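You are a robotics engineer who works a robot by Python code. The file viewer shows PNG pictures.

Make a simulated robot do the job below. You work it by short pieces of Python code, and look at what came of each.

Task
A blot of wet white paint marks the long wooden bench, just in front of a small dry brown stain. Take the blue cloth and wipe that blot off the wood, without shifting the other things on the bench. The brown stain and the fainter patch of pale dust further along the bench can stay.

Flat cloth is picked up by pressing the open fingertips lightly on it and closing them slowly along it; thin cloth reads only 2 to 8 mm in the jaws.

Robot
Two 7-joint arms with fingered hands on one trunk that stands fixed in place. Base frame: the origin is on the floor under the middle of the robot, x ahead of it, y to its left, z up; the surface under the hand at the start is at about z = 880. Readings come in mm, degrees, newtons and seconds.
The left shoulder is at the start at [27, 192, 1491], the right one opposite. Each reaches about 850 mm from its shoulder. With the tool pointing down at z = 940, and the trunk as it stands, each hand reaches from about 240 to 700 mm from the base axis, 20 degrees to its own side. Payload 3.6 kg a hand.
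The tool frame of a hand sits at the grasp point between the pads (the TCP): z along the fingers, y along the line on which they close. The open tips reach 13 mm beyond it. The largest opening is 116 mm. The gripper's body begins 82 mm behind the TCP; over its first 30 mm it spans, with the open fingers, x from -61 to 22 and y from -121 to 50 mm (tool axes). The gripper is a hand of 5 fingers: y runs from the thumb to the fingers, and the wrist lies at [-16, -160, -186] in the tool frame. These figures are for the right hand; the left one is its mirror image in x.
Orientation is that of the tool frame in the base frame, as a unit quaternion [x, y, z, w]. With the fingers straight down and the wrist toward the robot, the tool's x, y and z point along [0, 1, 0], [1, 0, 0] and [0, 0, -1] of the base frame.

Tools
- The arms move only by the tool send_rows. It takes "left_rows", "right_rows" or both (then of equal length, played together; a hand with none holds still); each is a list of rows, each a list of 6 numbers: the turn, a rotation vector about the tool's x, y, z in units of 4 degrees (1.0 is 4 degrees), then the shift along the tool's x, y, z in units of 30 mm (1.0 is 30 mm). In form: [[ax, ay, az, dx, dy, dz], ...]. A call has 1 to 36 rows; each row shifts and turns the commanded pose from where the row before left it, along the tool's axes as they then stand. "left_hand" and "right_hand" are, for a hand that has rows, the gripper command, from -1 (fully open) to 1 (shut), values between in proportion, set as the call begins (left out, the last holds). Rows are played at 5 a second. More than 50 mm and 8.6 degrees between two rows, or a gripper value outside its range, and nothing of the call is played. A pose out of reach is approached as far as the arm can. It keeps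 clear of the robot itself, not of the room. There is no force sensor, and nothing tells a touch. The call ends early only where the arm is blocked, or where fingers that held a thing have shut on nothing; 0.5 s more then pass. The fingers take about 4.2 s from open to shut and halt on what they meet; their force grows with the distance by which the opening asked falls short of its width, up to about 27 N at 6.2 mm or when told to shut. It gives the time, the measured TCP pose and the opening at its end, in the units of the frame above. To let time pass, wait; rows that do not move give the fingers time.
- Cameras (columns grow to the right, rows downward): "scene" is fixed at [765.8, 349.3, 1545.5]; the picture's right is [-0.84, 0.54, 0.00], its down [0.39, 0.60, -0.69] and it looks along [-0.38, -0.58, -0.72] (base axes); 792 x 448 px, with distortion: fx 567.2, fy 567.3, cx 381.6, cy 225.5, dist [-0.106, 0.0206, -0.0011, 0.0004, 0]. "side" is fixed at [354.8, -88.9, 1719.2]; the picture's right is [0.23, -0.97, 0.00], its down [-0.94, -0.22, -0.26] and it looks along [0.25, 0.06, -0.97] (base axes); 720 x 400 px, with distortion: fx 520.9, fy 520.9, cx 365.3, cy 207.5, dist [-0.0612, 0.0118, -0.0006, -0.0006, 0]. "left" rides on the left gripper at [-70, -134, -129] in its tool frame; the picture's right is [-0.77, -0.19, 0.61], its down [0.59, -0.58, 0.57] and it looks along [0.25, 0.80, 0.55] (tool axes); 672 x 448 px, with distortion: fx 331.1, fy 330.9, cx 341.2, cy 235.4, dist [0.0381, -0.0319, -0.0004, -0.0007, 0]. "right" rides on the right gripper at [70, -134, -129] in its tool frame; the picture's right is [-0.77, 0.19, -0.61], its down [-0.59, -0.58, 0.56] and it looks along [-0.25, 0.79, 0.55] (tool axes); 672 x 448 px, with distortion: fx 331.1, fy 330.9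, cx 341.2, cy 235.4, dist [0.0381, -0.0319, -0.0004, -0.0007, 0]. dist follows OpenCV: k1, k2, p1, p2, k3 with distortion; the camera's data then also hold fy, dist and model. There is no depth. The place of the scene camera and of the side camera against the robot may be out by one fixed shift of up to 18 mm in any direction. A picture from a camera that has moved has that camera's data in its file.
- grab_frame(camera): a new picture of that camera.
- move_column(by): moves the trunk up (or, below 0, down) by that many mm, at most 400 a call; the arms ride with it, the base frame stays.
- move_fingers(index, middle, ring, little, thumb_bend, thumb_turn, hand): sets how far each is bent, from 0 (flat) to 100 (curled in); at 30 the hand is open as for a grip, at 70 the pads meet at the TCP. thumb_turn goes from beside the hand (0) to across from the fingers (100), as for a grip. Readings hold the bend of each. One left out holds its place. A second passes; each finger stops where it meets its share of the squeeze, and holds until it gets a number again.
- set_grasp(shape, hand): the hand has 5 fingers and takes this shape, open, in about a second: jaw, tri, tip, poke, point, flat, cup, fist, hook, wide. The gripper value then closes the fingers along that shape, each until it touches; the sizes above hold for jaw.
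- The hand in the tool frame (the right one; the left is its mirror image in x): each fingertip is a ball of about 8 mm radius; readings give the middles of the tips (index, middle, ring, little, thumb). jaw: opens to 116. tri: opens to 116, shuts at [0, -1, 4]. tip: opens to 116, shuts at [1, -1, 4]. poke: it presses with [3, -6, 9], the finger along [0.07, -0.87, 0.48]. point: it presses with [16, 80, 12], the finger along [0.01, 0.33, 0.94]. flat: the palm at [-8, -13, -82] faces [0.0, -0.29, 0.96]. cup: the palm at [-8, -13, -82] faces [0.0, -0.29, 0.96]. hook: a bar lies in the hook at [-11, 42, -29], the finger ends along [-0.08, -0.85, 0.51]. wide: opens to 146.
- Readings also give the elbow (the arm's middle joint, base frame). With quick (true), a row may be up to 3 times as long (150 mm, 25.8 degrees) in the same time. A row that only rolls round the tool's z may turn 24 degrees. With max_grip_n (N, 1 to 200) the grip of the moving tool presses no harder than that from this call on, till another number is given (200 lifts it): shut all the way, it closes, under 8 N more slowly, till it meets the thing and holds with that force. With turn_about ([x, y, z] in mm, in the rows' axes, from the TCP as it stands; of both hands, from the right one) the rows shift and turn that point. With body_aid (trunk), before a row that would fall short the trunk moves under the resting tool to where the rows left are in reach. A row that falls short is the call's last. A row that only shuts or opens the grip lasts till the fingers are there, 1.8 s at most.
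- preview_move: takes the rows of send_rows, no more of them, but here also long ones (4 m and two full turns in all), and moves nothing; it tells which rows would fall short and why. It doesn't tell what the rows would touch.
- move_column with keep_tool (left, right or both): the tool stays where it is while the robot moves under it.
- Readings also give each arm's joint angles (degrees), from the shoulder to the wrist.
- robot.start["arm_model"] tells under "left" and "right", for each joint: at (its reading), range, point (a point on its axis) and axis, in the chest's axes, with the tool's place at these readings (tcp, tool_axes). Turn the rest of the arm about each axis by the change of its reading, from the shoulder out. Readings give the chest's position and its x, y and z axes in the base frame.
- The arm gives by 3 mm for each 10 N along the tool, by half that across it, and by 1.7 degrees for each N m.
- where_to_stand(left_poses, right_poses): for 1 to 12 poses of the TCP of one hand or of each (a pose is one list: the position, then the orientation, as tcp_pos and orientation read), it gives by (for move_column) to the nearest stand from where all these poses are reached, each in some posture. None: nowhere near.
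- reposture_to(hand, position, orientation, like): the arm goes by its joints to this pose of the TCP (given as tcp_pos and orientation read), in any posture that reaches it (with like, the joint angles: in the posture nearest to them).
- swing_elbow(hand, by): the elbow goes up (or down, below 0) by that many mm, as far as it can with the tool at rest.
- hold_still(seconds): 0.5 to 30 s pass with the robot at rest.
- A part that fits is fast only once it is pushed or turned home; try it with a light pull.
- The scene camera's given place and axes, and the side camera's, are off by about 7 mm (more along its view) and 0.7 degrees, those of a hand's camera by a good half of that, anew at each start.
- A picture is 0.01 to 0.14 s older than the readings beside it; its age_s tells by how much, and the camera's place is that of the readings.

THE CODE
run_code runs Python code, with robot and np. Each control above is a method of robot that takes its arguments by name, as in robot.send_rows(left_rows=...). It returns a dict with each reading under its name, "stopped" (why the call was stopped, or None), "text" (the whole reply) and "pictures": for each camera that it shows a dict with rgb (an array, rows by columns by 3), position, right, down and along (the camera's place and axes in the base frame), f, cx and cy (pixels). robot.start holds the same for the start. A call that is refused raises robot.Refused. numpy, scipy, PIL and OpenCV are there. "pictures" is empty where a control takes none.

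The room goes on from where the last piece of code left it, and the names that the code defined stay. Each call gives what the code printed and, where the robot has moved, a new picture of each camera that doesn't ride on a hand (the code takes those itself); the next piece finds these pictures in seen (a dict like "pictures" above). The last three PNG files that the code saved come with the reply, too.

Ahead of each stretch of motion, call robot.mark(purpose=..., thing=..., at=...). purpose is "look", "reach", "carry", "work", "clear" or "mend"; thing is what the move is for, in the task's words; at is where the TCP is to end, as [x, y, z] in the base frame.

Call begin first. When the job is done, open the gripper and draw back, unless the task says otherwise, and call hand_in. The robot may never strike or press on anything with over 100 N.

Request:
begin()

```text
The code runs in /workdir/runs/start0.
t: 0.0
left_tcp_pos: [570.0, 184.4, 1140.8]
left_orientation: [0.707, 0.707, 0.0, 0.0]
left_gripper_width: 116.1
left_shape: jaw
left_bend: [30.0, 30.0, 30.0, 30.0, 30.0, 98.0]
left_fingertips: [[-8.8, 65.3, 5.5], [9.9, 65.9, 6.2], [29.0, 66.3, 0.1], [44.4, 66.5, -19.8], [-0.4, -67.3, 3.6]]
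left_joint angles: [20.0, 25.2, -14.5, 104.1, 11.2, -70.8, 26.1]
left_elbow: [158.3, 309.9, 1229.6]
right_tcp_pos: [479.5, -290.9, 1064.1]
right_orientation: [0.708, 0.707, 0.0, 0.0]
right_gripper_width: 115.8
right_shape: jaw
right_bend: [30.0, 30.0, 30.0, 30.0, 30.0, 98.0]
right_fingertips: [[8.9, 66.4, 4.4], [-9.3, 66.6, 5.9], [-28.2, 65.8, -0.3], [-44.7, 65.6, -20.2], [-0.4, -67.2, 3.8]]
right_joint angles: [1.5, 48.8, -20.5, 108.2, 17.8, -47.5, 38.7]
right_elbow: [54.9, -420.9, 1277.2]
trunk travel left (down, up): [-682.0, 80.0]
chest position: [2.3, -0.5, 1490.3]
chest axes: [[1.0, -0.0002, -0.002], [0.0002, 1.0, 0.0001], [0.002, -0.0001, 1.0]]
at 0 s; pictures: scene, side
```

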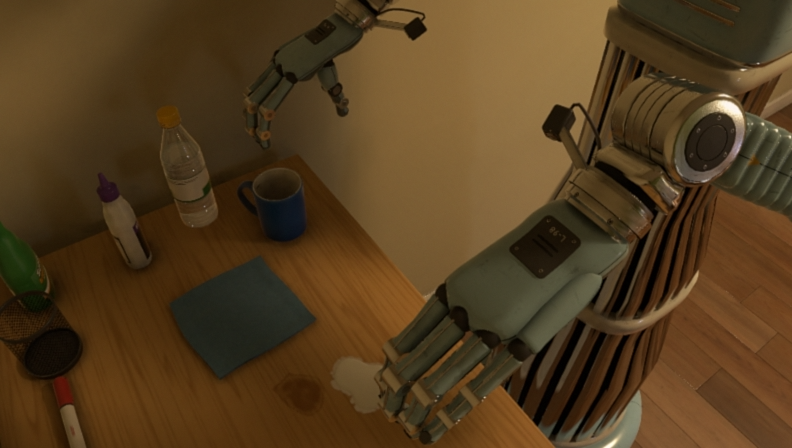

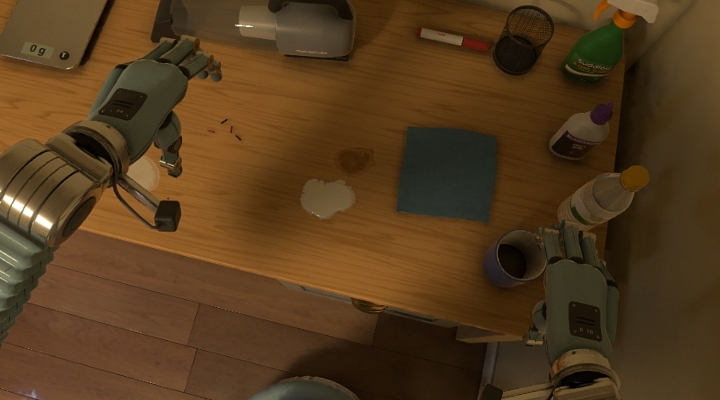

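```python
import cv2, numpy as np
from PIL import Image
print(robot.start.keys())
P=robot.start['pictures']
for k,v in P.items():
    print(k,{a:b for a,b in v.items() if a!='rgb'})
print(robot.start['arm_model'])
for k in ['scene','side']:
    im=P[k]['rgb']; im=np.clip((im/255.)**0.7*255*1.1,0,255).astype(np.uint8)
    Image.fromarray(cv2.resize(im,None,fx=2,fy=2,interpolation=cv2.INTER_CUBIC)).save(k+'.png')
a=robot.grab_frame(camera='left');b=robot.grab_frame(camera='right')
Image.fromarray(np.hstack([a['pictures']['left']['rgb'],b['pictures']['right']['rgb']])).save('hands.png')
```

```text
dict_keys(['stopped', 'text', 't', 'left_tcp_pos', 'left_orientation', 'left_gripper_width', 'left_shape', 'left_bend', 'left_fingertips', 'left_joint angles', 'left_elbow', 'right_tcp_pos', 'right_orientation', 'right_gripper_width', 'right_shape', 'right_bend', 'right_fingertips', 'right_joint angles', 'right_elbow', 'trunk travel left (down, up)', 'chest position', 'chest axes', 'pictures', 'arm_model'])
scene {'position': array([ 765.8,  349.3, 1545.5]), 'right': array([-0.84  ,  0.5427,  0.    ]), 'down': array([ 0.3909,  0.605 , -0.6937]), 'along': array([-0.3764, -0.5827, -0.7203]), 'f': 567.2, 'cx': 381.6, 'cy': 225.5, 'fy': 567.3, 'dist': array([-0.106 ,  0.0206, -0.0011,  0.0004,  0.    ]), 'model': 'radial', 'age_s': 0.131}
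right {'position': array([ 346.9, -220.4, 1192.3]), 'right': array([ 0.1866, -0.7689,  0.6116]), 'down': array([-0.5774, -0.5896, -0.5648]), 'along': array([ 0.7948, -0.2478, -0.5539]), 'f': 331.1, 'cx': 341.2, 'cy': 235.4, 'fy': 330.9, 'dist': array([ 0.0381, -0.0319, -0.0004, -0.0007,  0.    ]), 'model': 'radial', 'age_s': 0.034}
left {'position': array([ 435.9,  115.2, 1271.4]), 'right': array([-0.1863, -0.7688, -0.6118]), 'down': array([-0.5769,  0.5896, -0.5652]), 'along': array([ 0.7952,  0.2476, -0.5534]), 'f': 331.1, 'cx': 341.2, 'cy': 235.4, 'fy': 330.9, 'dist': array([ 0.0381, -0.0319, -0.0004, -0.0007,  0.    ]), 'model': 'radial', 'age_s': 0.025}
side {'position': array([ 354.8,  -88.9, 1719.2]), 'right': array([ 0.2281, -0.9736,  0.    ]), 'down': array([-0.9402, -0.2202, -0.2599]), 'along': array([ 0.2531,  0.0593, -0.9656]), 'f': 520.9, 'cx': 365.3, 'cy': 207.5, 'fy': 520.9, 'dist': array([-0.0612,  0.0118, -0.0006, -0.0006,  0.    ]), 'model': 'radial', 'age_s': 0.091}
{'left': {'at': [19.98, 25.23, -14.52, 104.14, 11.24, -70.8, 26.07], 'range': [[-66.0, 170.0], [-23.0, 147.0], [-147.0, 147.0], [2.0, 144.0], [-164.0, 164.0], [-115.0, 115.0], [-172.0, 172.0]], 'point': [[19.7, 124.7, 0.1], [26.5, 192.4, 1.3], [58.2, 230.7, -78.1], [159.1, 310.4, -257.0], [249.9, 281.4, -241.5], [408.8, 200.1, -160.8], [449.7, 200.1, -197.5]], 'axis': [[0.0001, -0.9554, -0.2954], [0.9397, -0.101, 0.3267], [-0.3386, -0.4086, 0.8476], [-0.1893, -0.8528, -0.4867], [-0.8111, 0.4152, -0.412], [-0.2935, -0.8982, -0.3272], [-0.7445, 0.0001, 0.6676]], 'slides': [False, False, False, False, False, False, False], 'tcp': [569.3, 183.9, -346.8], 'tool_axes': [[0.0001, 1.0, -0.0001], [1.0, -0.0001, 0.002], [0.002, -0.0001, -1.0]]}, 'right': {'at': [1.49, 48.82, -20.53, 108.17, 17.77, -47.5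, 38.72], 'range': [[-66.0, 170.0], [-23.0, 147.0], [-147.0, 147.0], [2.0, 144.0], [-164.0, 164.0], [-115.0, 115.0], [-172.0, 172.0]], 'point': [[19.7, -124.4, 0.1], [20.2, -192.4, 0.2], [22.3, -262.9, -61.4], [54.6, -420.3, -212.2], [145.5, -396.5, -234.7], [319.3, -306.3, -239.3], [360.2, -306.3, -276.0]], 'axis': [[-0.0001, -0.9553, 0.2956], [-0.9997, -0.0077, -0.0251], [0.0223, -0.7527, -0.658], [0.3377, -0.6138, 0.7136], [0.8871, 0.461, -0.0233], [0.4176, -0.7802, 0.4658], [0.7442, -0.0004, -0.6679]], 'slides': [False, False, False, False, False, False, False], 'tcp': [479.7, -290.2, -425.4], 'tool_axes': [[0.0002, 1.0, -0.0004], [1.0, -0.0002, 0.0016], [0.0016, -0.0004, -1.0]]}}
at 0 s; pictures: scene.png, side.png, hands.png
```

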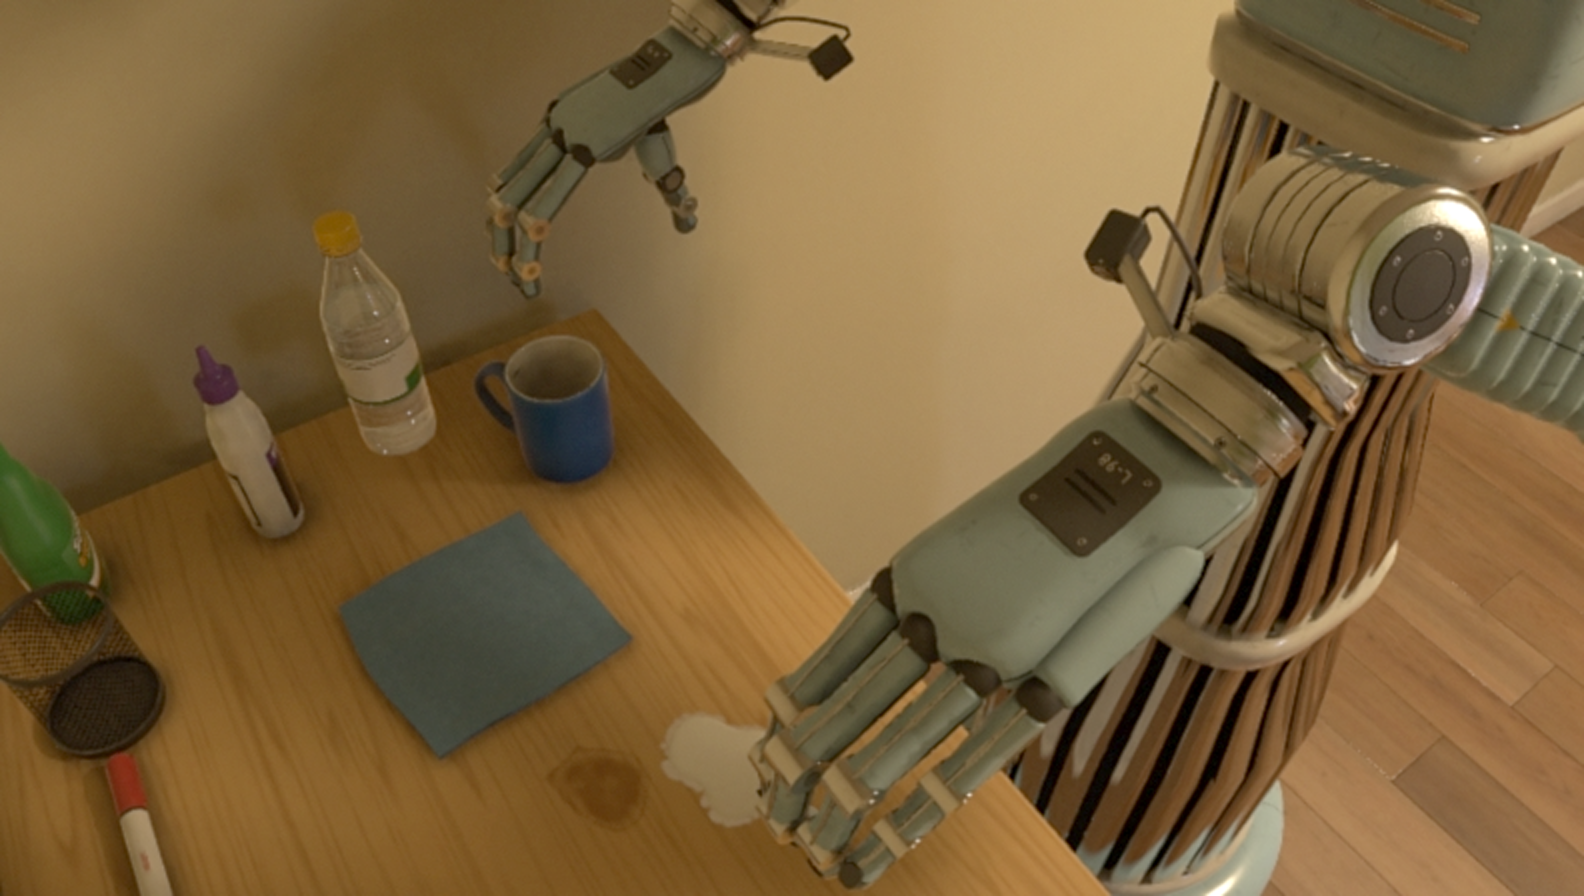

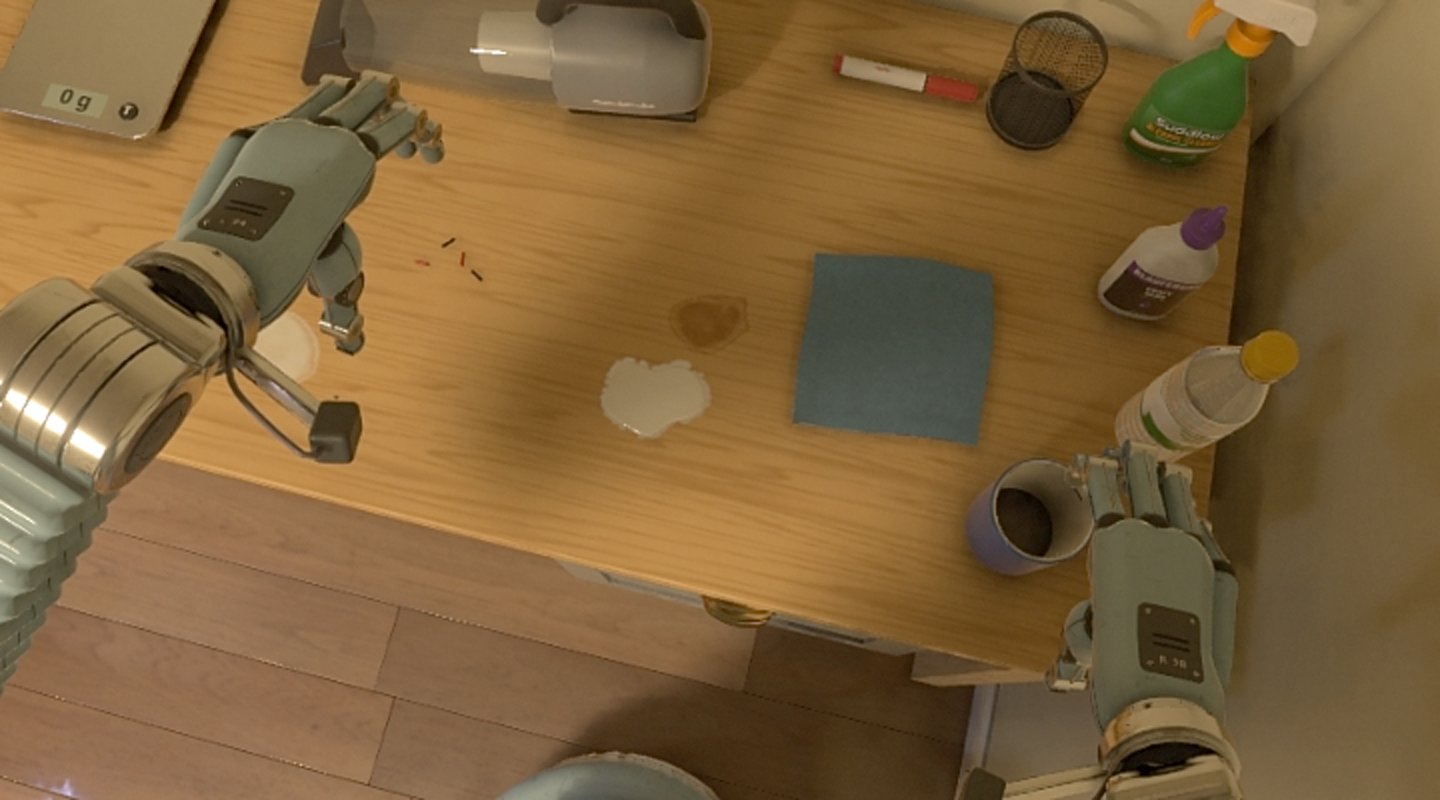

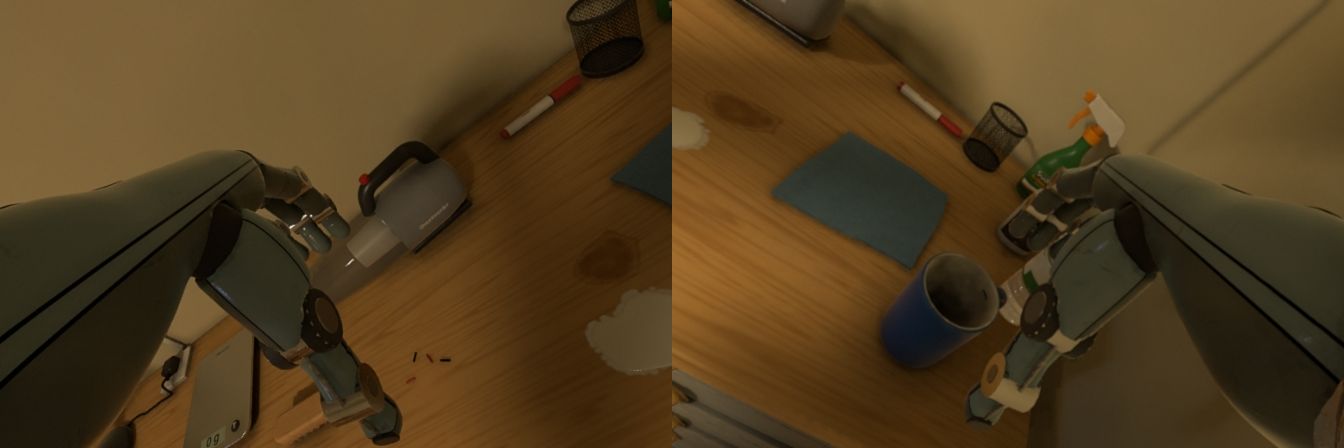

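```python
from scipy.spatial.transform import Rotation as Rot
P0={**P}
P0['left']=a['pictures']['left'];P0['right']=b['pictures']['right']
def K(c): return np.array([[c['f'],0,c['cx']],[0,c.get('fy',c['f']),c['cy']],[0,0,1.]])
def ray(c,uv):
    p=cv2.undistortPoints(np.array([[uv]],float),K(c),np.array(c['dist']))[0,0]
    d=p[0]*np.array(c['right'])+p[1]*np.array(c['down'])+np.array(c['along'])
    return np.array(c['position']),d/np.linalg.norm(d)
def onz(c,uv,z=880):
    o,d=ray(c,uv); return o+d*(z-o[2])/d[2]
def tri(*obs):
    A=np.zeros((3,3));B=np.zeros(3);rs=[ray(*o) for o in obs]
    for o,d in rs:
        M=np.eye(3)-np.outer(d,d);A+=M;B+=M@o
    p=np.linalg.solve(A,B)
    return p.round(1),[round(np.linalg.norm(np.cross(p-o,d)),1) for o,d in rs]
def proj(c,p):
    p=np.atleast_2d(p).astype(float)
    R=np.array([c['right'],c['down'],c['along']]);q=(p-c['position'])@R.T
    return cv2.projectPoints(q,np.zeros(3),np.zeros(3),K(c),np.array(c['dist']))[0][:,0]
def crop(c,box,s=4,name=None,g=0.7):
    x0,y0,x1,y1=box
    im=c['rgb'][y0:y1,x0:x1]; im=np.clip((im/255.)**g*255*1.15,0,255).astype(np.uint8)
    im=cv2.resize(im,None,fx=s,fy=s,interpolation=cv2.INTER_CUBIC)
    if name: Image.fromarray(im).save(name)
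    return im
sc,sd,rc,lc=P0['scene'],P0['side'],P0['right'],P0['left']
cor={'far-left':((220.5,378),(407.5,126.5),(177,131)),'far-right':((169.5,304),(496,136),(276,197)),'near-right':((260.5,255.5),(488.5,222),(239,268)),'near-left':((316,319),(396.5,210.5),(100,193))}
for k,(u,v,w) in cor.items():
    print(k,tri((sc,u),(sd,v)),tri((sc,u),(sd,v),(rc,w)),onz(sc,u).round(),onz(sd,v).round(),onz(rc,w).round())
print(onz(lc,(612,179)))
for n,uv in dict(blot=(327,197),bl=(300,197),br=(355,197),bt=(320,179),bb=(323,219),stain=(354,160),dust=(140,173),mug=(503,265),edge1=(100,235),edge2=(500,329),vac=(320,58),crumb=(238,138),glue=(568,145),bottle=(578,212)).items(): print(n,onz(sd,uv).round())
print('stain',tri((sc,(299,393)),(sd,(354,160)),(rc,(68,111)),(lc,(609,257))))
print('mug top',tri((sc,(277,184)),(sd,(521,255)),(rc,(288,291))))
print('bottle top',tri((sc,(168,112)),(sd,(636,177))))
print('glue top',tri((sc,(100,174)),(sd,(611,105))))
crop(sd,(280,100,540,300),5,'a.png');crop(sc,(140,150,420,430),4,'b.png');crop(rc,(0,60,340,380),3,'c.png');
```

```text
far-left (array([743.5, -77.2, 865.3]), [np.float64(3.2), np.float64(3.2)]) (array([743.7, -75.3, 878.8]), [np.float64(4.3), np.float64(8.3), np.float64(7.7)]) [746. -70. 880.] [734. -76. 880.] [754. -76. 880.]
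far-right (array([ 762.3, -234. ,  864.6]), [np.float64(3.0), np.float64(3.0)]) (array([ 762. , -231.3,  876.9]), [np.float64(4.8), np.float64(7.6), np.float64(8.2)]) [ 765. -223.  880.] [ 752. -230.  880.] [ 770. -235.  880.]
near-right (array([ 605.3, -248. ,  863.6]), [np.float64(4.0), np.float64(4.0)]) (array([ 607.4, -244.6,  875.8]), [np.float64(4.2), np.float64(8.8), np.float64(7.9)]) [ 612. -237.  880.] [ 597. -242.  880.] [ 614. -248.  880.]
near-left (array([588.7, -91.7, 865.8]), [np.float64(4.1), np.float64(4.1)]) (array([591.1, -89.9, 875.6]), [np.float64(3.1), np.float64(8.1), np.float64(6.2)]) [595. -85. 880.] [582. -89. 880.] [595. -92. 880.]
[740.15163025 -79.53668389 880.        ]
blot [578.  29. 880.]
bl [568.  74. 880.]
br [589. -16. 880.]
bt [606.  49. 880.]
bb [540.  26. 880.]
stain [652.   1. 880.]
dust [546. 353. 880.]
mug [ 531. -278.  880.]
edge1 [427. 383. 880.]
edge2 [ 430. -290.  880.]
vac [830. 107. 880.]
crumb [646. 207. 880.]
glue [ 765. -356.  880.]
bottle [ 649. -388.  880.]
stain (array([ 6.611e+02, -6.000e-01,  8.764e+02]), [np.float64(7.0), np.float64(7.4), np.float64(5.2), np.float64(5.6)])
mug top (array([ 543.7, -285.5,  963.4]), [np.float64(4.8), np.float64(9.1), np.float64(6.3)])
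bottle top (array([ 653.1, -394.7, 1070.3]), [np.float64(5.2), np.float64(5.2)])
glue top (array([ 775.2, -366.4, 1029.2]), [np.float64(4.5), np.float64(4.5)])
at 0 s; pictures: a.png, b.png, c.png
```

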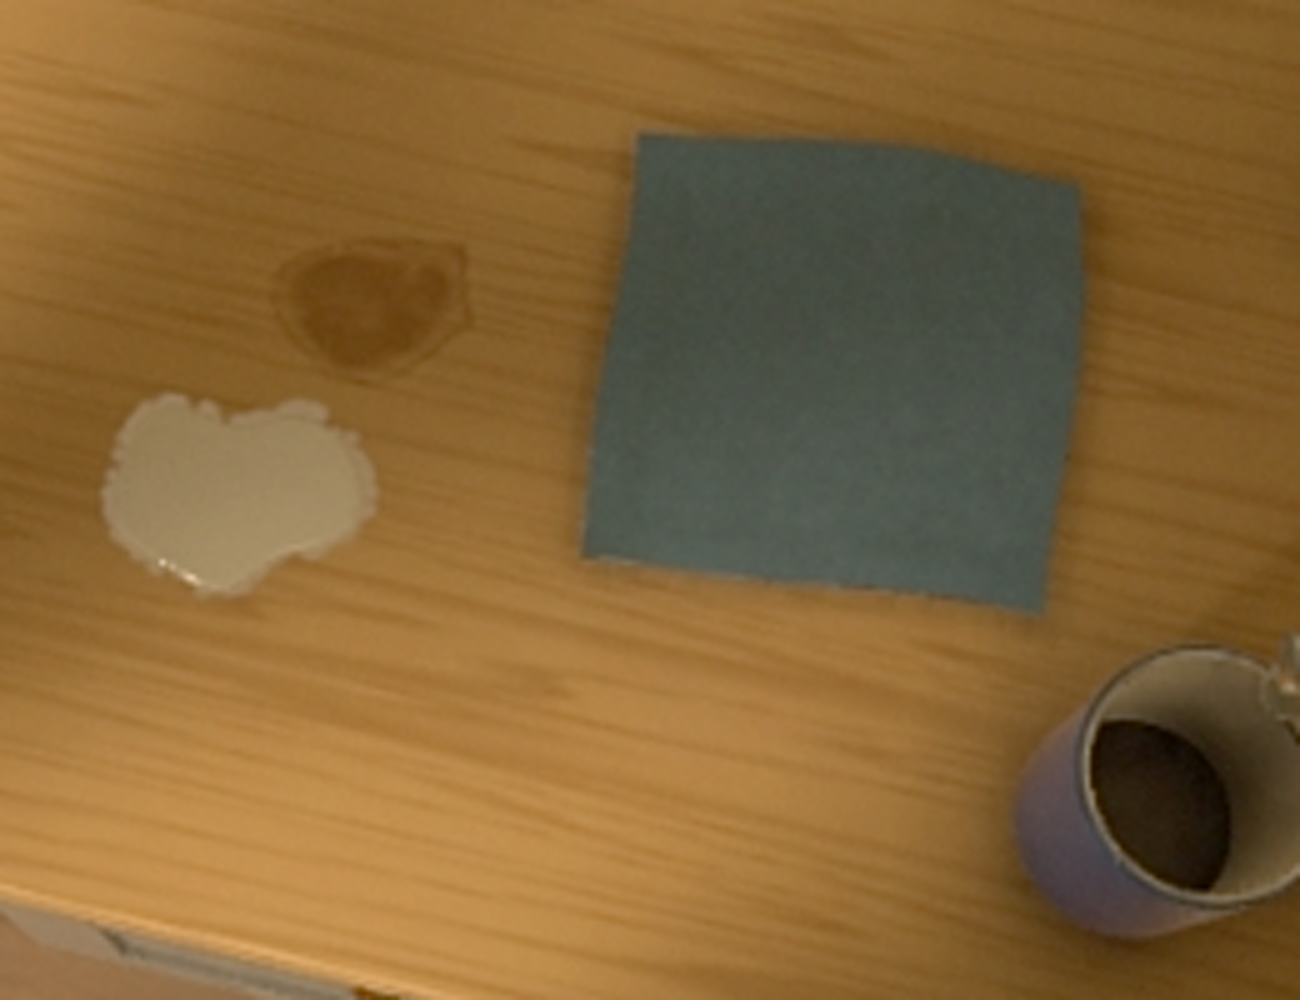

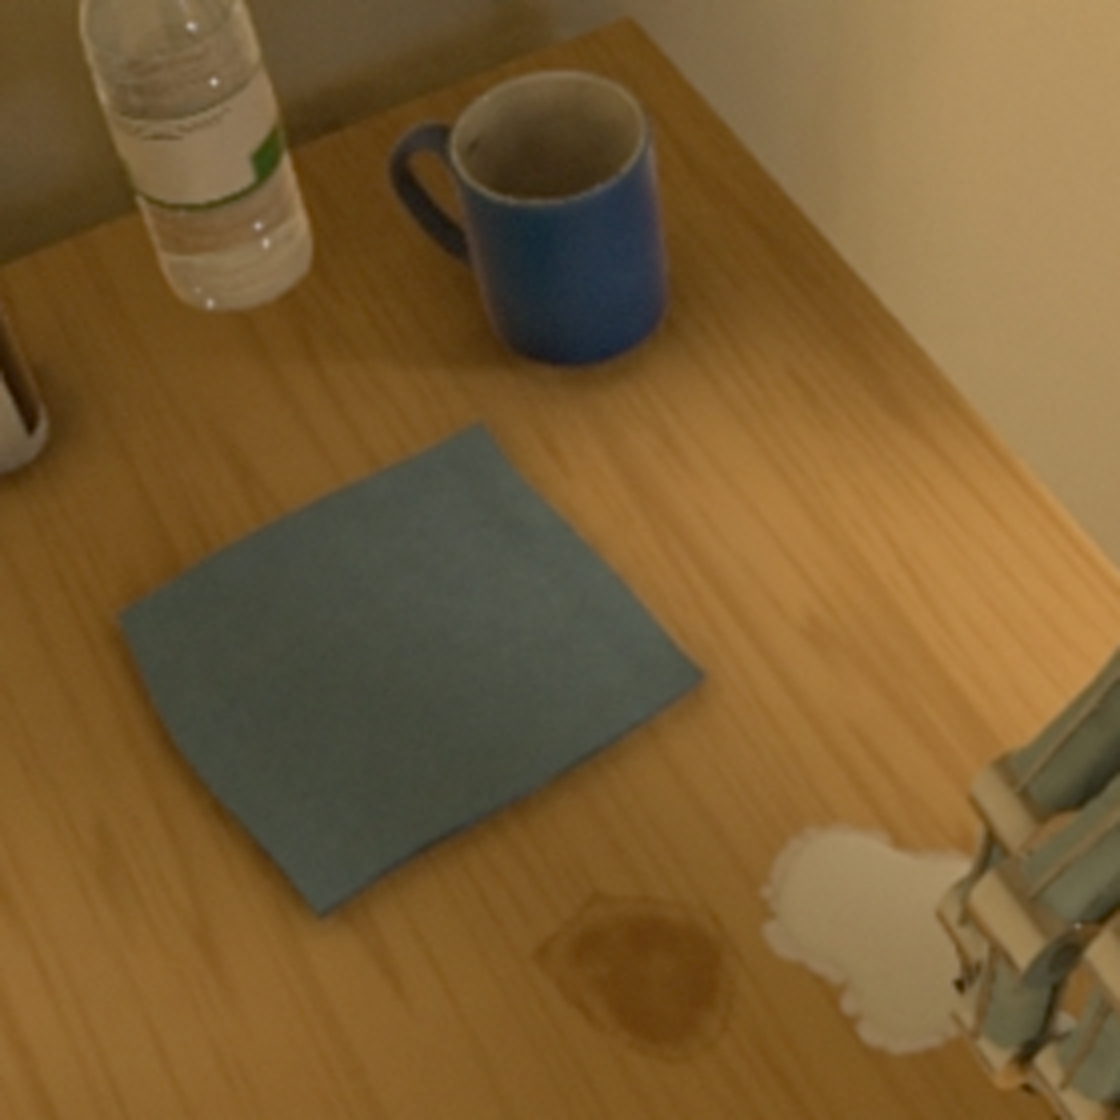

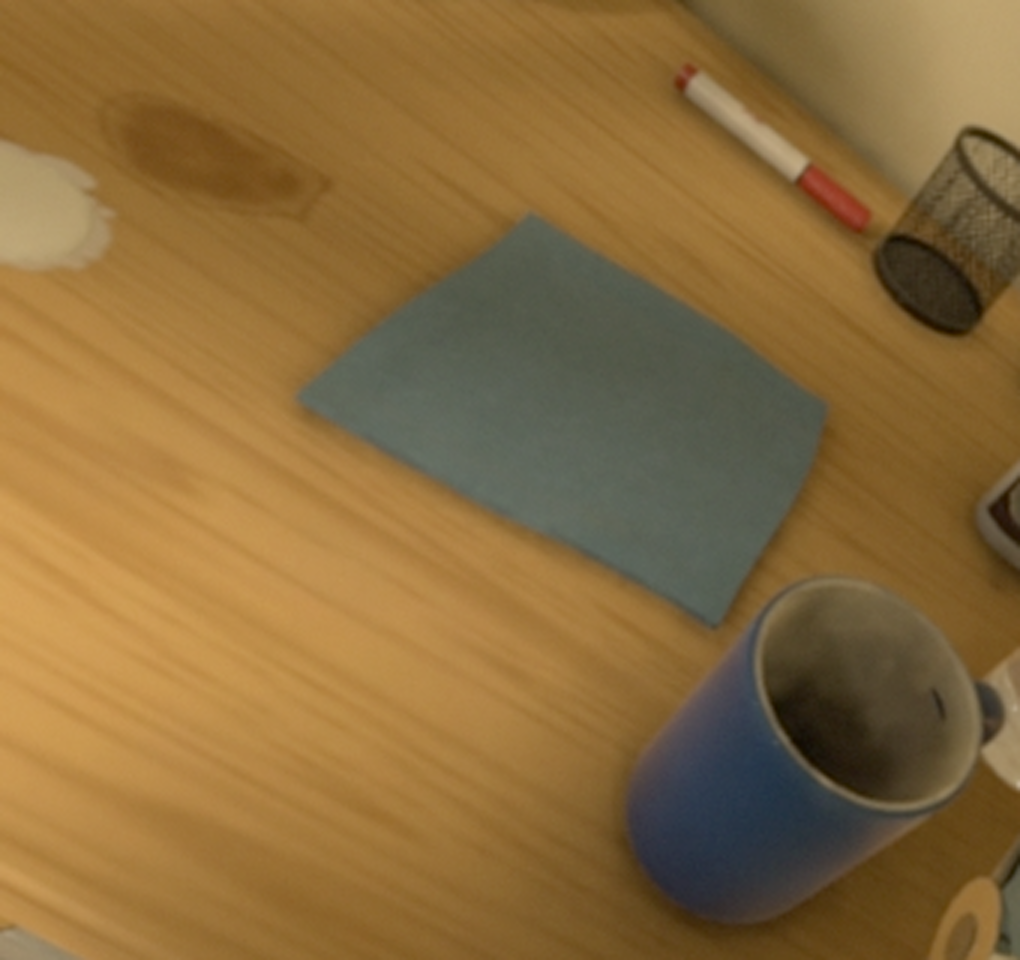

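```python
R0=Rot.from_matrix(np.array([[0,1,0],[1,0,0],[0,0,-1.]]).T)
def ori(yaw,pitch=0,roll=0): return Rot.from_euler('z',yaw,degrees=True)*R0*Rot.from_euler('xy',[pitch,roll],degrees=True)
def pose(p,yaw): return list(map(float,p))+list(ori(yaw).as_quat())
cmd={'p':np.array(robot.start['right_tcp_pos'],float),'R':Rot.from_quat(robot.start['right_orientation'])}
def mkrows(path,p=None,R=None):
    p=cmd['p'] if p is None else p; R=cmd['R'] if R is None else R
    rows=[]
    for q,S in path:
        q=np.array(q,float)
        rows.append(list((R.inv()*S).as_rotvec(degrees=True)/4)+list(R.inv().apply(q-p)/30))
        p,R=q,S
    return [[float(x) for x in r] for r in rows]
def seg(p,R,q,S,n,ease=True):
    p=np.array(p,float);q=np.array(q,float);rv=(R.inv()*S).as_rotvec();out=[]
    for i in range(1,n+1):
        s=i/n
        if ease: s=0.5*s+0.5*(3*s*s-2*s**3)
        out.append((p+(q-p)*s,R*Rot.from_rotvec(rv*s)))
    return out
print(robot.where_to_stand(right_poses=[pose((678,-160,888),5.5),pose((620,90,888),20),pose((530,90,888),20),pose((640,-40,888),20)])['text'])
print(robot.preview_move(right_rows=mkrows(seg(cmd['p'],cmd['R'],(676,-156,1070),ori(5.5),9)))['text'])
print('wall',onz(sd,(490,360),0),onz(sd,(610,200),880), onz(sc,(298,155),880))
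```

```text
by: -400.0
every row is in reach
right fingertips at the last pose, as now bent (base frame): [[741.0, -140.0, 1064.0], [743.0, -159.0, 1064.0], [744.0, -177.0, 1069.0], [746.0, -192.0, 1089.0], [609.0, -162.0, 1065.0]]
wall [ 404.79150718 -486.60065189    0.        ] [ 682.32286471 -439.15125762  880.        ] [ 449.89352505 -426.08901995  880.        ]
at 0 s; pictures: scene, side
```

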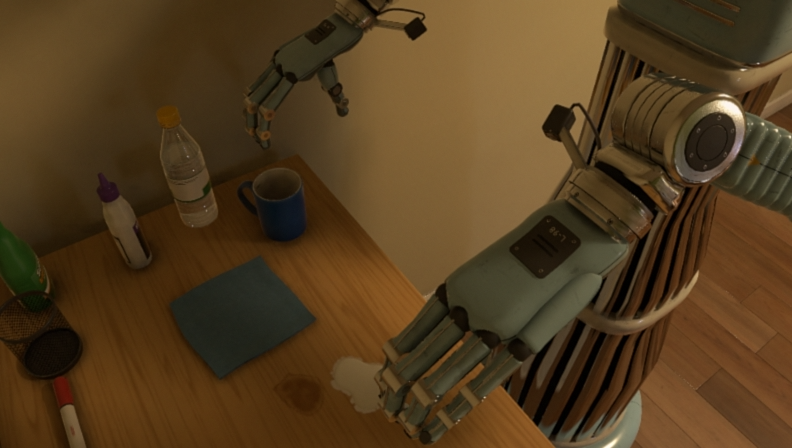

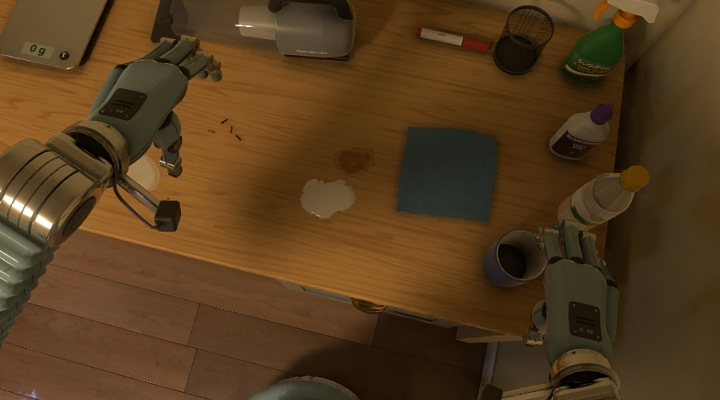

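```python
for p,y in [((678,-160,888),5.5),((620,90,888),20),((530,90,888),20),((640,-40,888),20),((620,90,888),35),((530,90,888),35),((620,90,888),50),((530,90,888),50),((585,28,888),5),((585,28,888),20),((585,28,888),35),((530,-30,888),35),((650,60,888),35)]:
    print(p,y,robot.where_to_stand(right_poses=[pose(p,y)])['text'])
```

```text
(678, -160, 888) 5.5 by: -300.0
(620, 90, 888) 20 by: -400.0
(530, 90, 888) 20 by: -200.0
(640, -40, 888) 20 by: -300.0
(620, 90, 888) 35 by: -400.0
(530, 90, 888) 35 by: -200.0
(620, 90, 888) 50 by: -400.0
(530, 90, 888) 50 by: -200.0
(585, 28, 888) 5 by: -300.0
(585, 28, 888) 20 by: -200.0
(585, 28, 888) 35 by: -300.0
(530, -30, 888) 35 by: -200.0
(650, 60, 888) 35 by: -400.0
at 0 s; pictures: scene, side
```

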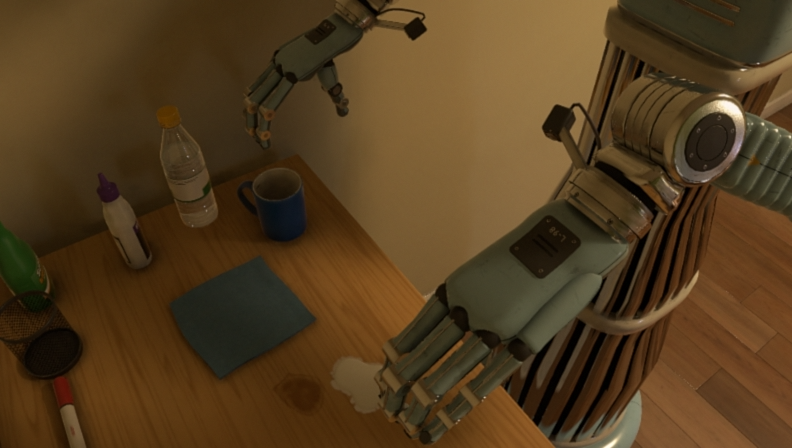

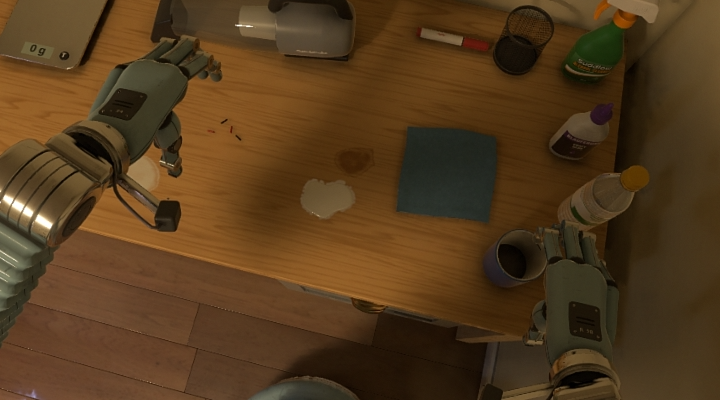

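```python
for D in [120,160,200,250,300]:
    z=886+D
    path=[((678,-158,max(z,1070)),ori(5.5)),((678,-158,z),ori(5.5)),((678,-158,z+80),ori(5.5)),((590,-40,z),ori(15)),((620,90,z),ori(15)),((530,90,z),ori(15)),((530,-30,z),ori(15)),((650,-30,z),ori(15)),((650,70,z),ori(15))]
    print(D,robot.preview_move(right_rows=mkrows(path))['text'][:700]);print()
```

```text
120 every row is in reach
right fingertips at the last pose, as now bent (base frame): [[711.0, 97.0, 1000.0], [716.0, 78.0, 1000.0], [721.0, 61.0, 1005.0], [725.0, 45.0, 1025.0], [585.0, 53.0, 1001.0]]

160 every row is in reach
right fingertips at the last pose, as now bent (base frame): [[711.0, 97.0, 1040.0], [716.0, 78.0, 1040.0], [721.0, 61.0, 1045.0], [725.0, 46.0, 1065.0], [585.0, 53.0, 1041.0]]

200 every row is in reach
right fingertips at the last pose, as now bent (base frame): [[711.0, 97.0, 1080.0], [716.0, 78.0, 1080.0], [721.0, 61.0, 1085.0], [725.0, 46.0, 1105.0], [585.0, 53.0, 1081.0]]

250 every row is in reach
right fingertips at the last pose, as now bent (base frame): [[711.0, 97.0, 1130.0], [716.0, 78.0, 1130.0], [721.0, 61.0, 1135.0], [725.0, 46.0, 1155.0], [585.0, 53.0, 1131.0]]

300 every row is in reach
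right fingertips at the last pose, as now bent (base frame): [[711.0, 97.0, 1180.0], [716.0, 78.0, 1180.0], [721.0, 61.0, 1185.0], [725.0, 46.0, 1205.0], [585.0, 53.0, 1181.0]]
at 0 s; pictures: scene, side
```

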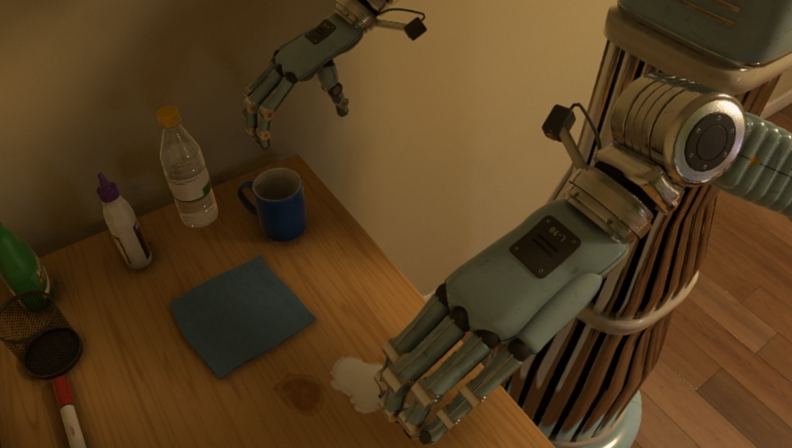

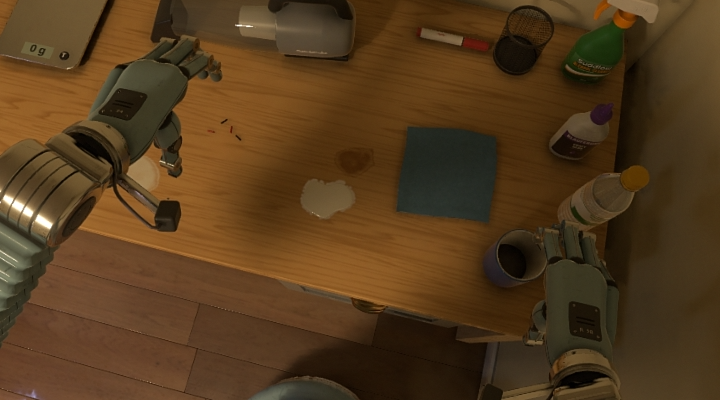

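```python
log=[]
def show(r):
    log.append(r)
    print('t',r['t'],'stop',r['stopped'],'cmd',cmd['p'].round(1),'tcp',r['right_tcp_pos'],'w',r['right_gripper_width'],'rot err',(cmd['R'].inv()*Rot.from_quat(r['right_orientation'])).as_rotvec(degrees=True).round(2))
    print('  bend',r['right_bend'],'tips',r['right_fingertips'])
def go(path,**kw):
    r=robot.send_rows(right_rows=mkrows(path),**kw)
    cmd['p'],cmd['R']=np.array(path[-1][0],float),path[-1][1]
    show(r);return r
def grab(c): return robot.grab_frame(camera=c)['pictures'][c]
robot.mark(purpose='reach',thing='blue cloth',at=[677,-155,895])
r=go(seg(cmd['p'],cmd['R'],(677,-155,1115),ori(5.5),9),right_hand=-0.55)
R1=grab('right')
if r['stopped'] is None:
    r=robot.move_column(by=-180,keep_tool='left')
    print(r['text'])
R2=grab('right')
Image.fromarray(np.vstack([crop(R1,(0,0,672,448),2),crop(R2,(0,0,672,448),2)])).save('a.png')
```

```text
t 2.5 stop None cmd [ 677. -155. 1115.] tcp [677.3, -154.1, 1113.2] w 91.7 rot err [0.08 0.08 0.07]
  bend [39.0, 39.0, 39.0, 39.0, 38.0, 99.0] tips [[8.5, 53.5, 4.6], [-10.9, 53.7, 4.2], [-27.9, 54.1, -0.7], [-43.4, 56.2, -15.3], [-0.6, -53.3, 3.5]]
t: 5.6
left_tcp_pos: [569.9, 183.7, 1142.0]
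left_orientation: [0.707, 0.707, 0.0, 0.0]
left_gripper_width: 116.1
left_shape: jaw
left_bend: [30.0, 30.0, 30.0, 30.0, 30.0, 98.0]
left_fingertips: [[-8.8, 65.3, 5.5], [9.9, 65.9, 6.2], [29.0, 66.3, 0.1], [44.4, 66.5, -19.8], [-0.4, -67.3, 3.6]]
left_joint angles: [39.2, 30.2, -6.1, 115.9, 22.6, -99.9, 26.7]
left_elbow: [250.1, 318.6, 1119.9]
right_tcp_pos: [677.3, -153.3, 934.7]
right_orientation: [0.673, 0.74, 0.0, -0.001]
right_gripper_width: 91.7
right_shape: jaw
right_bend: [39.0, 39.0, 39.0, 39.0, 38.0, 99.0]
right_fingertips: [[8.5, 53.5, 4.6], [-10.9, 53.7, 4.2], [-27.9, 54.1, -0.7], [-43.4, 56.2, -15.3], [-0.6, -53.3, 3.5]]
right_joint angles: [37.5, 22.7, -19.3, 73.9, 17.9, -54.7, 20.2]
right_elbow: [245.6, -277.7, 1092.8]
trunk travel left (down, up): [-502.0, 260.0]
chest position: [8.3, -0.9, 1309.1]
chest axes: [[0.9996, 0.0, -0.0297], [0.0, 1.0, -0.0001], [0.0297, 0.0001, 0.9996]]
at 6 s; pictures: scene, side, a.png
```

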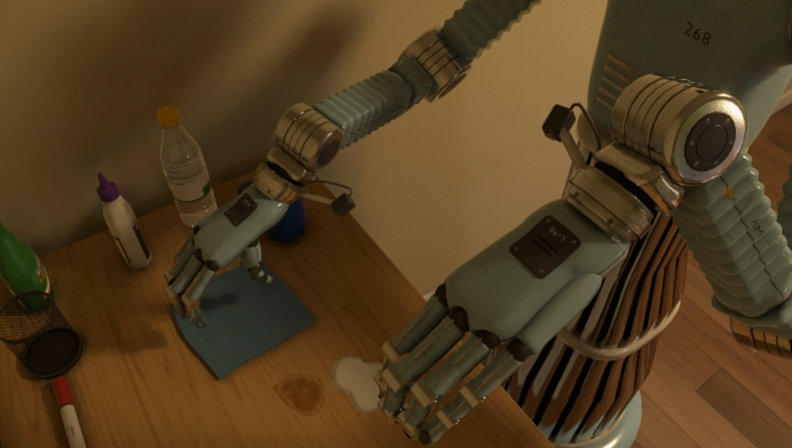

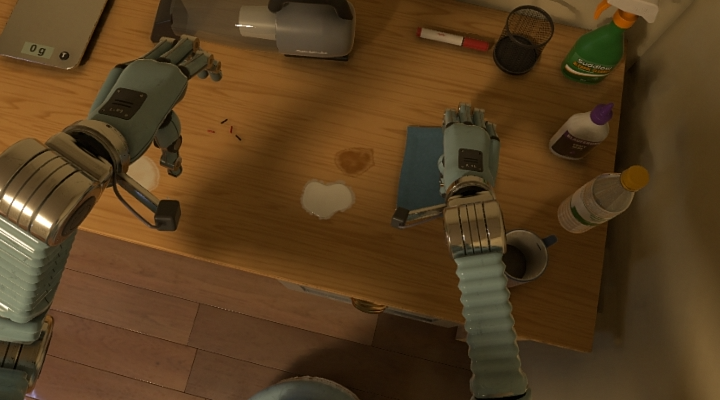

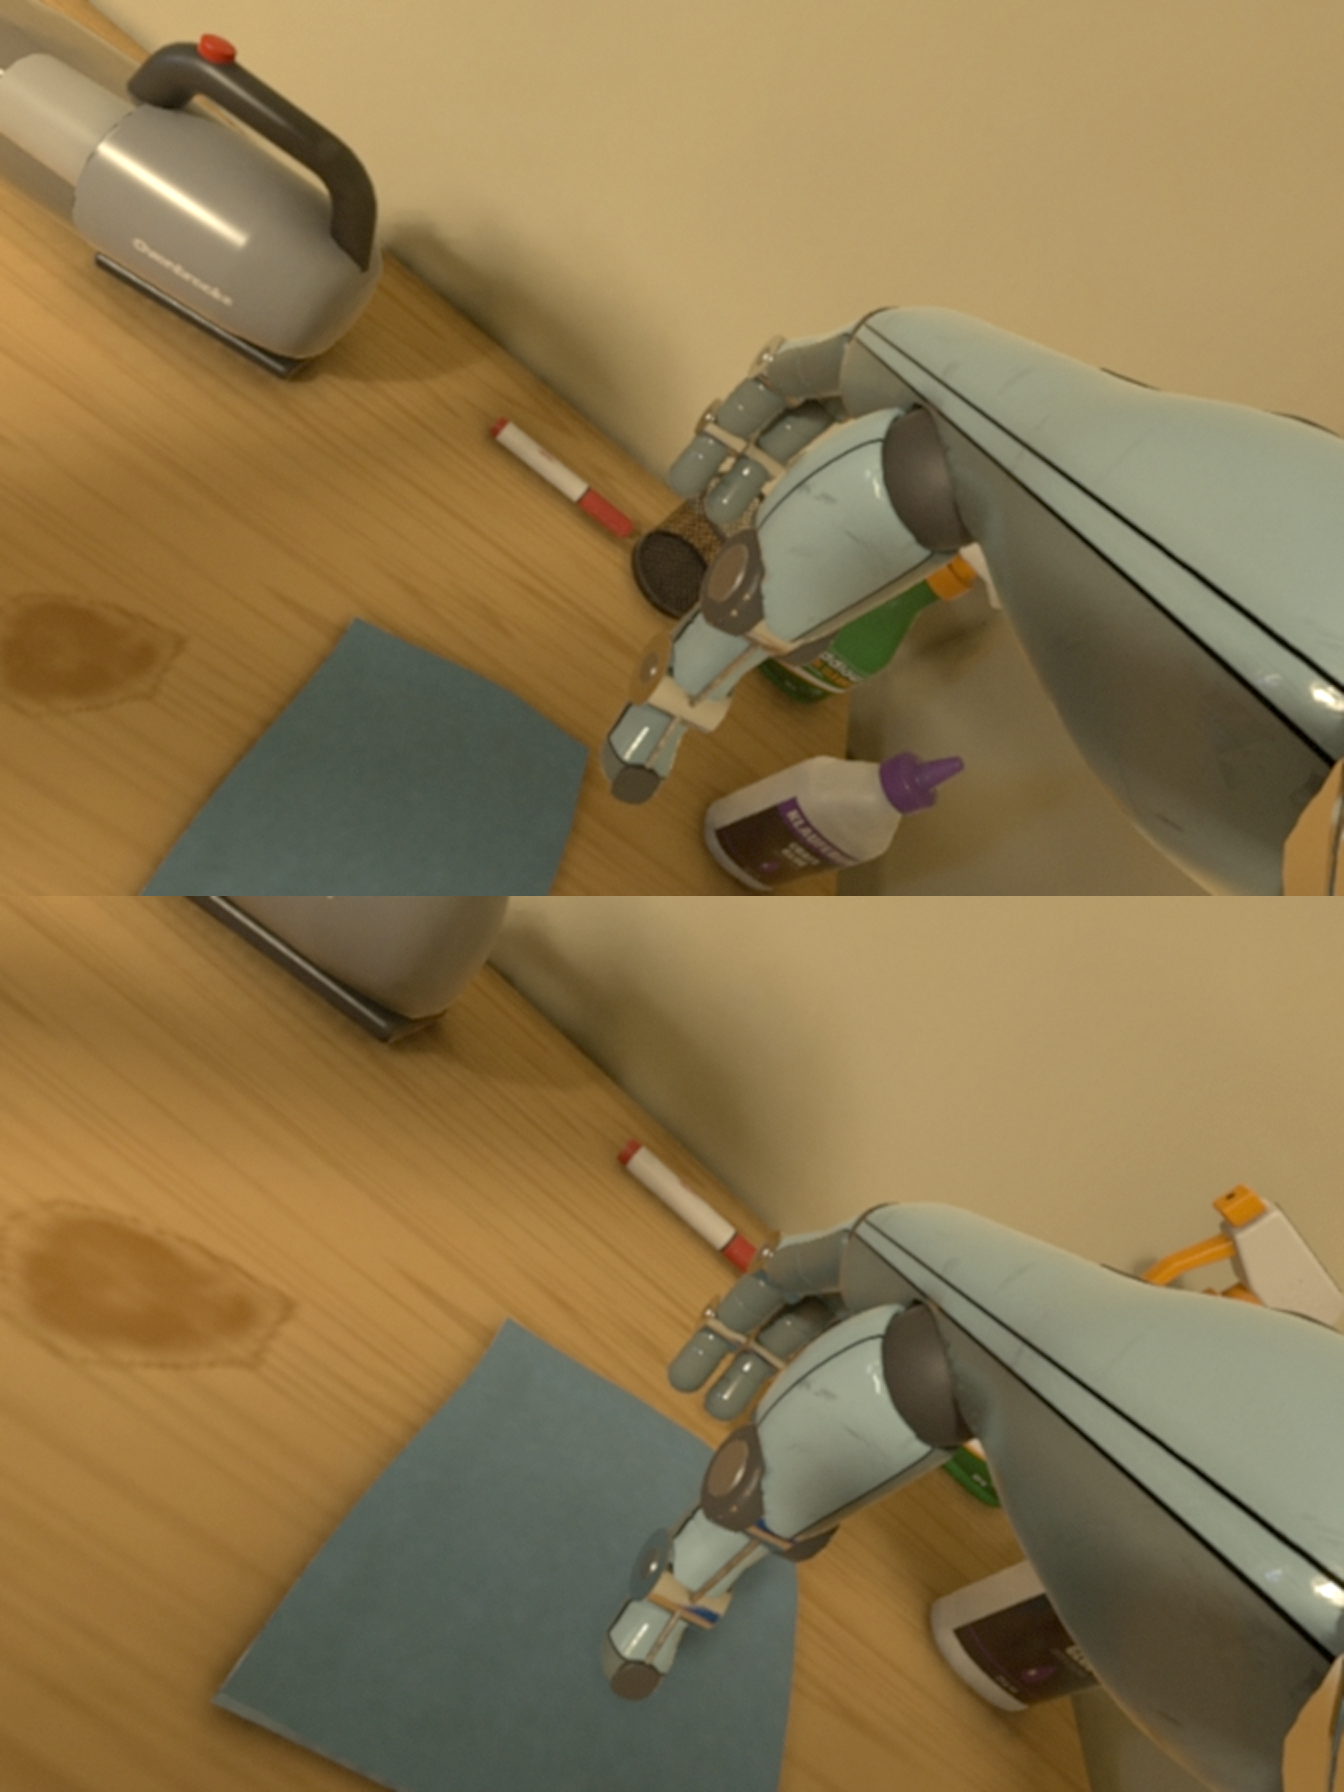

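```python
from scipy.optimize import least_squares
F={'fl':[(rc,(531/3-.33,213/3-.33)),(R1,(356/2-.25,617/2-.25)),(R2,(508/2-.25,(1317-896)/2-.25)),(sd,(280+637/5-.4,100+134/5-.4)),(sc,(140+320/4-.4,150+914/4-.4)),(lc,(612,179))],
 'nl':[(rc,(297/3-.33,397/3-.33)),(R2,(216/2-.25,(1695-896)/2-.25)),(sd,(280+583/5-.4,100+556/5-.4)),(sc,(140+704/4-.4,150+676/4-.4))],
 'fr':[(rc,(828/3-.33,406/3-.33)),(R1,(588/2-.25,748/2-.25)),(sd,(280+1080/5-.4,100+186/5-.4)),(sc,(140+119/4-.4,150+615/4-.4))],
 'nr':[(rc,(717/3-.33,625/3-.33)),(sd,(280+1044/5-.4,100+613/5-.4)),(sc,(140+481/4-.4,150+423/4-.4))],
 's1':[(rc,(332/3-.33,183/3-.33)),(R1,(186/2-.25,638/2-.25)),(R2,(297/2-.25,(1301-896)/2-.25)),(sd,(280+466/5-.4,100+243/5-.4)),(sc,(140+536/4-.4,150+958/4-.4))],
 's2':[(rc,(305/3-.33,218/3-.33)),(R1,(152/2-.25,699/2-.25)),(R2,(257/2-.25,(1367-896)/2-.25)),(sd,(280+471/5-.4,100+322/5-.4)),(sc,(140+596/4-.4,150+895/4-.4))],
 'pen':[(rc,(684/3-.33,76/3-.33)),(R1,(498/2-.25,427/2-.25)),(R2,(628/2-.25,(1151-896)/2-.25)),(sd,(418.5,32)),(lc,(503,134))],
 'vac':[(rc,(137,46)),(R1,(287/2-.25,379/2-.25)),(R2,(388/2-.25,(1042-896)/2-.25)),(sd,(348,60.5))]}
for k,o in F.items():
    oo=[x for x in o if x[0] is rc or x[0] is R1 or x[0] is R2]
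    if len(oo)>1: print(k,tri(*oo))
def gid(c): return 0 if c['f']>560 else 1 if c['f']>500 else 2 if c is lc else 3
def corr(c,x):
    M=np.array([c['right'],c['down'],c['along']]).T
    M2=M@Rot.from_rotvec(x[:3],degrees=True).as_matrix()
    d=dict(c);d['position']=c['position']+M@x[3:6];d['right'],d['down'],d['along']=M2.T;return d
keys=list(F)
def res(x):
    out=[]
    for i,k in enumerate(keys):
        p=x[24+3*i:27+3*i]
        for c,uv in F[k]:
            g=gid(c);out+=list((proj(corr(c,x[6*g:6*g+6]),p)[0]-uv)/0.8)
    for g,(sr,st) in enumerate([(.5,9),(.5,9),(.3,2.5),(.3,2.5)]):
        out+=list(x[6*g:6*g+3]/sr)+list(x[6*g+3:6*g+6]/st)
    return np.array(out)
x0=np.concatenate([np.zeros(24)]+[tri(*F[k])[0] for k in keys])
s=least_squares(res,x0,loss='soft_l1');X=s.x
print(X[:24].reshape(4,6).round(2),s.cost)
for i,k in enumerate(keys): print(k,X[24+3*i:27+3*i].round(1))
```

```text
fl (array([677.7, -82.1, 980.6]), [np.float64(17.0), np.float64(13.3), np.float64(28.3)])
nl (array([562.1, -95.3, 981.7]), [np.float64(0.6), np.float64(0.6)])
fr (array([ 692.5, -188.9, 1004.5]), [np.float64(1.5), np.float64(1.5)])
s1 (array([640.6, -47.9, 973.7]), [np.float64(13.1), np.float64(12.9), np.float64(23.2)])
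s2 (array([619.1, -56.4, 976.7]), [np.float64(10.5), np.float64(12.7), np.float64(20.2)])
pen (array([805.9, -66.1, 990.6]), [np.float64(30.8), np.float64(12.5), np.float64(41.1)])
vac (array([851.3,  56.7, 885.8]), [np.float64(2.3), np.float64(0.1), np.float64(2.2)])
[[ 1.7200e+00  3.4000e-01  6.6000e-01  3.0300e+00 -2.0530e+01  1.3156e+02]
 [-5.6000e-01  1.2800e+00  9.0000e-02  2.9200e+00  3.2600e+00  1.2120e+02]
 [-2.0000e-02  4.9800e+00 -1.7000e-01  2.2400e+00 -4.3400e+00 -1.4400e+00]
 [-8.5500e+00 -1.5200e+00 -2.4300e+00 -1.7900e+00 -1.5270e+01  1.2900e+00]] 331.60829469094455
fl [680.8 -93.6 926.3]
nl [569.  -93.4 925.3]
fr [ 690.5 -212.3  945.8]
nr [ 569.9 -221.4  947.1]
s1 [636.1 -52.1 931.3]
s2 [613.7 -59.4 937.9]
pen [871.1 -80.2 874.3]
vac [796.   20.5 873.9]
at 6 s; pictures: none, as the robot has not moved
```

```python
for k in keys:
    if k!='vac':
        c,uv=F[k][0];F[k][0]=(c,(uv[0],uv[1]+60))
for k,o in F.items():
    oo=[x for x in o if x[0] is rc or x[0] is R1 or x[0] is R2]
    if len(oo)>1: print(k,tri(*oo))
x0=np.concatenate([np.zeros(24)]+[tri(*F[k])[0] for k in keys])
s=least_squares(res,x0,loss='soft_l1');X=s.x
np.set_printoptions(suppress=True)
print(X[:24].reshape(4,6).round(2),s.cost)
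for i,k in enumerate(keys): print(k,X[24+3*i:27+3*i].round(1))
```

```text
fl (array([750.1, -77. , 882.6]), [np.float64(0.5), np.float64(0.5), np.float64(1.0)])
nl (array([591.6, -92.5, 884.9]), [np.float64(0.2), np.float64(0.2)])
fr (array([ 768.5, -232.6,  883.8]), [np.float64(0.1), np.float64(0.1)])
s1 (array([695.9, -25.7, 876.4]), [np.float64(0.5), np.float64(0.3), np.float64(0.8)])
s2 (array([664.9, -37.6, 881.3]), [np.float64(0.9), np.float64(0.7), np.float64(1.6)])
pen (array([937.2, -55.7, 889.7]), [np.float64(1.2), np.float64(0.5), np.float64(1.4)])
vac (array([851.3,  56.7, 885.8]), [np.float64(2.3), np.float64(0.1), np.float64(2.2)])
[[ 0.13  0.06  0.3   1.31 -6.64 -9.78]
 [ 0.38  0.21 -0.42  3.01 -0.84 -9.21]
 [-0.   -0.05 -0.05 -0.41 -1.45  2.93]
 [-0.45  0.09 -0.19 -1.52  1.95 -1.18]] 14.340097285467381
fl [745.8 -79.5 879.5]
nl [589.7 -93.7 879.1]
fr [ 762.9 -235.2  881.6]
nr [ 607.1 -249.4  879.3]
s1 [691.4 -28.4 874.7]
s2 [663.1 -38.8 875.1]
pen [936.9 -58.5 883.8]
vac [849.   54.5 879.9]
at 6 s; pictures: none, as the robot has not moved
```

```python
cmd['p']=np.array([677.2,-154,935.])
robot.mark(purpose='reach',thing='blue cloth',at=[677,-159,892])
Rg=cmd['R']
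r=go([((677,-156,924),Rg),((677,-158,911),Rg),((677,-159,902),Rg),((677,-159,897),Rg),((677,-159,894),Rg),((677,-159,892),Rg)])
R3=grab('right');crop(R3,(100,120,480,448),3,'a.png');crop(grab('scene'),(140,190,360,400),5,'b.png');
```

```text
t 7.2 stop None cmd [ 677. -159.  892.] tcp [676.9, -159.7, 895.5] w 91.0 rot err [-0.09  0.24  0.15]
  bend [39.0, 39.0, 39.0, 39.0, 38.0, 99.0] tips [[8.5, 53.5, 4.6], [-10.1, 52.0, 4.1], [-27.9, 54.1, -0.7], [-43.4, 56.2, -15.3], [-0.6, -53.3, 3.5]]
at 7 s; pictures: scene, side, a.png, b.png
```

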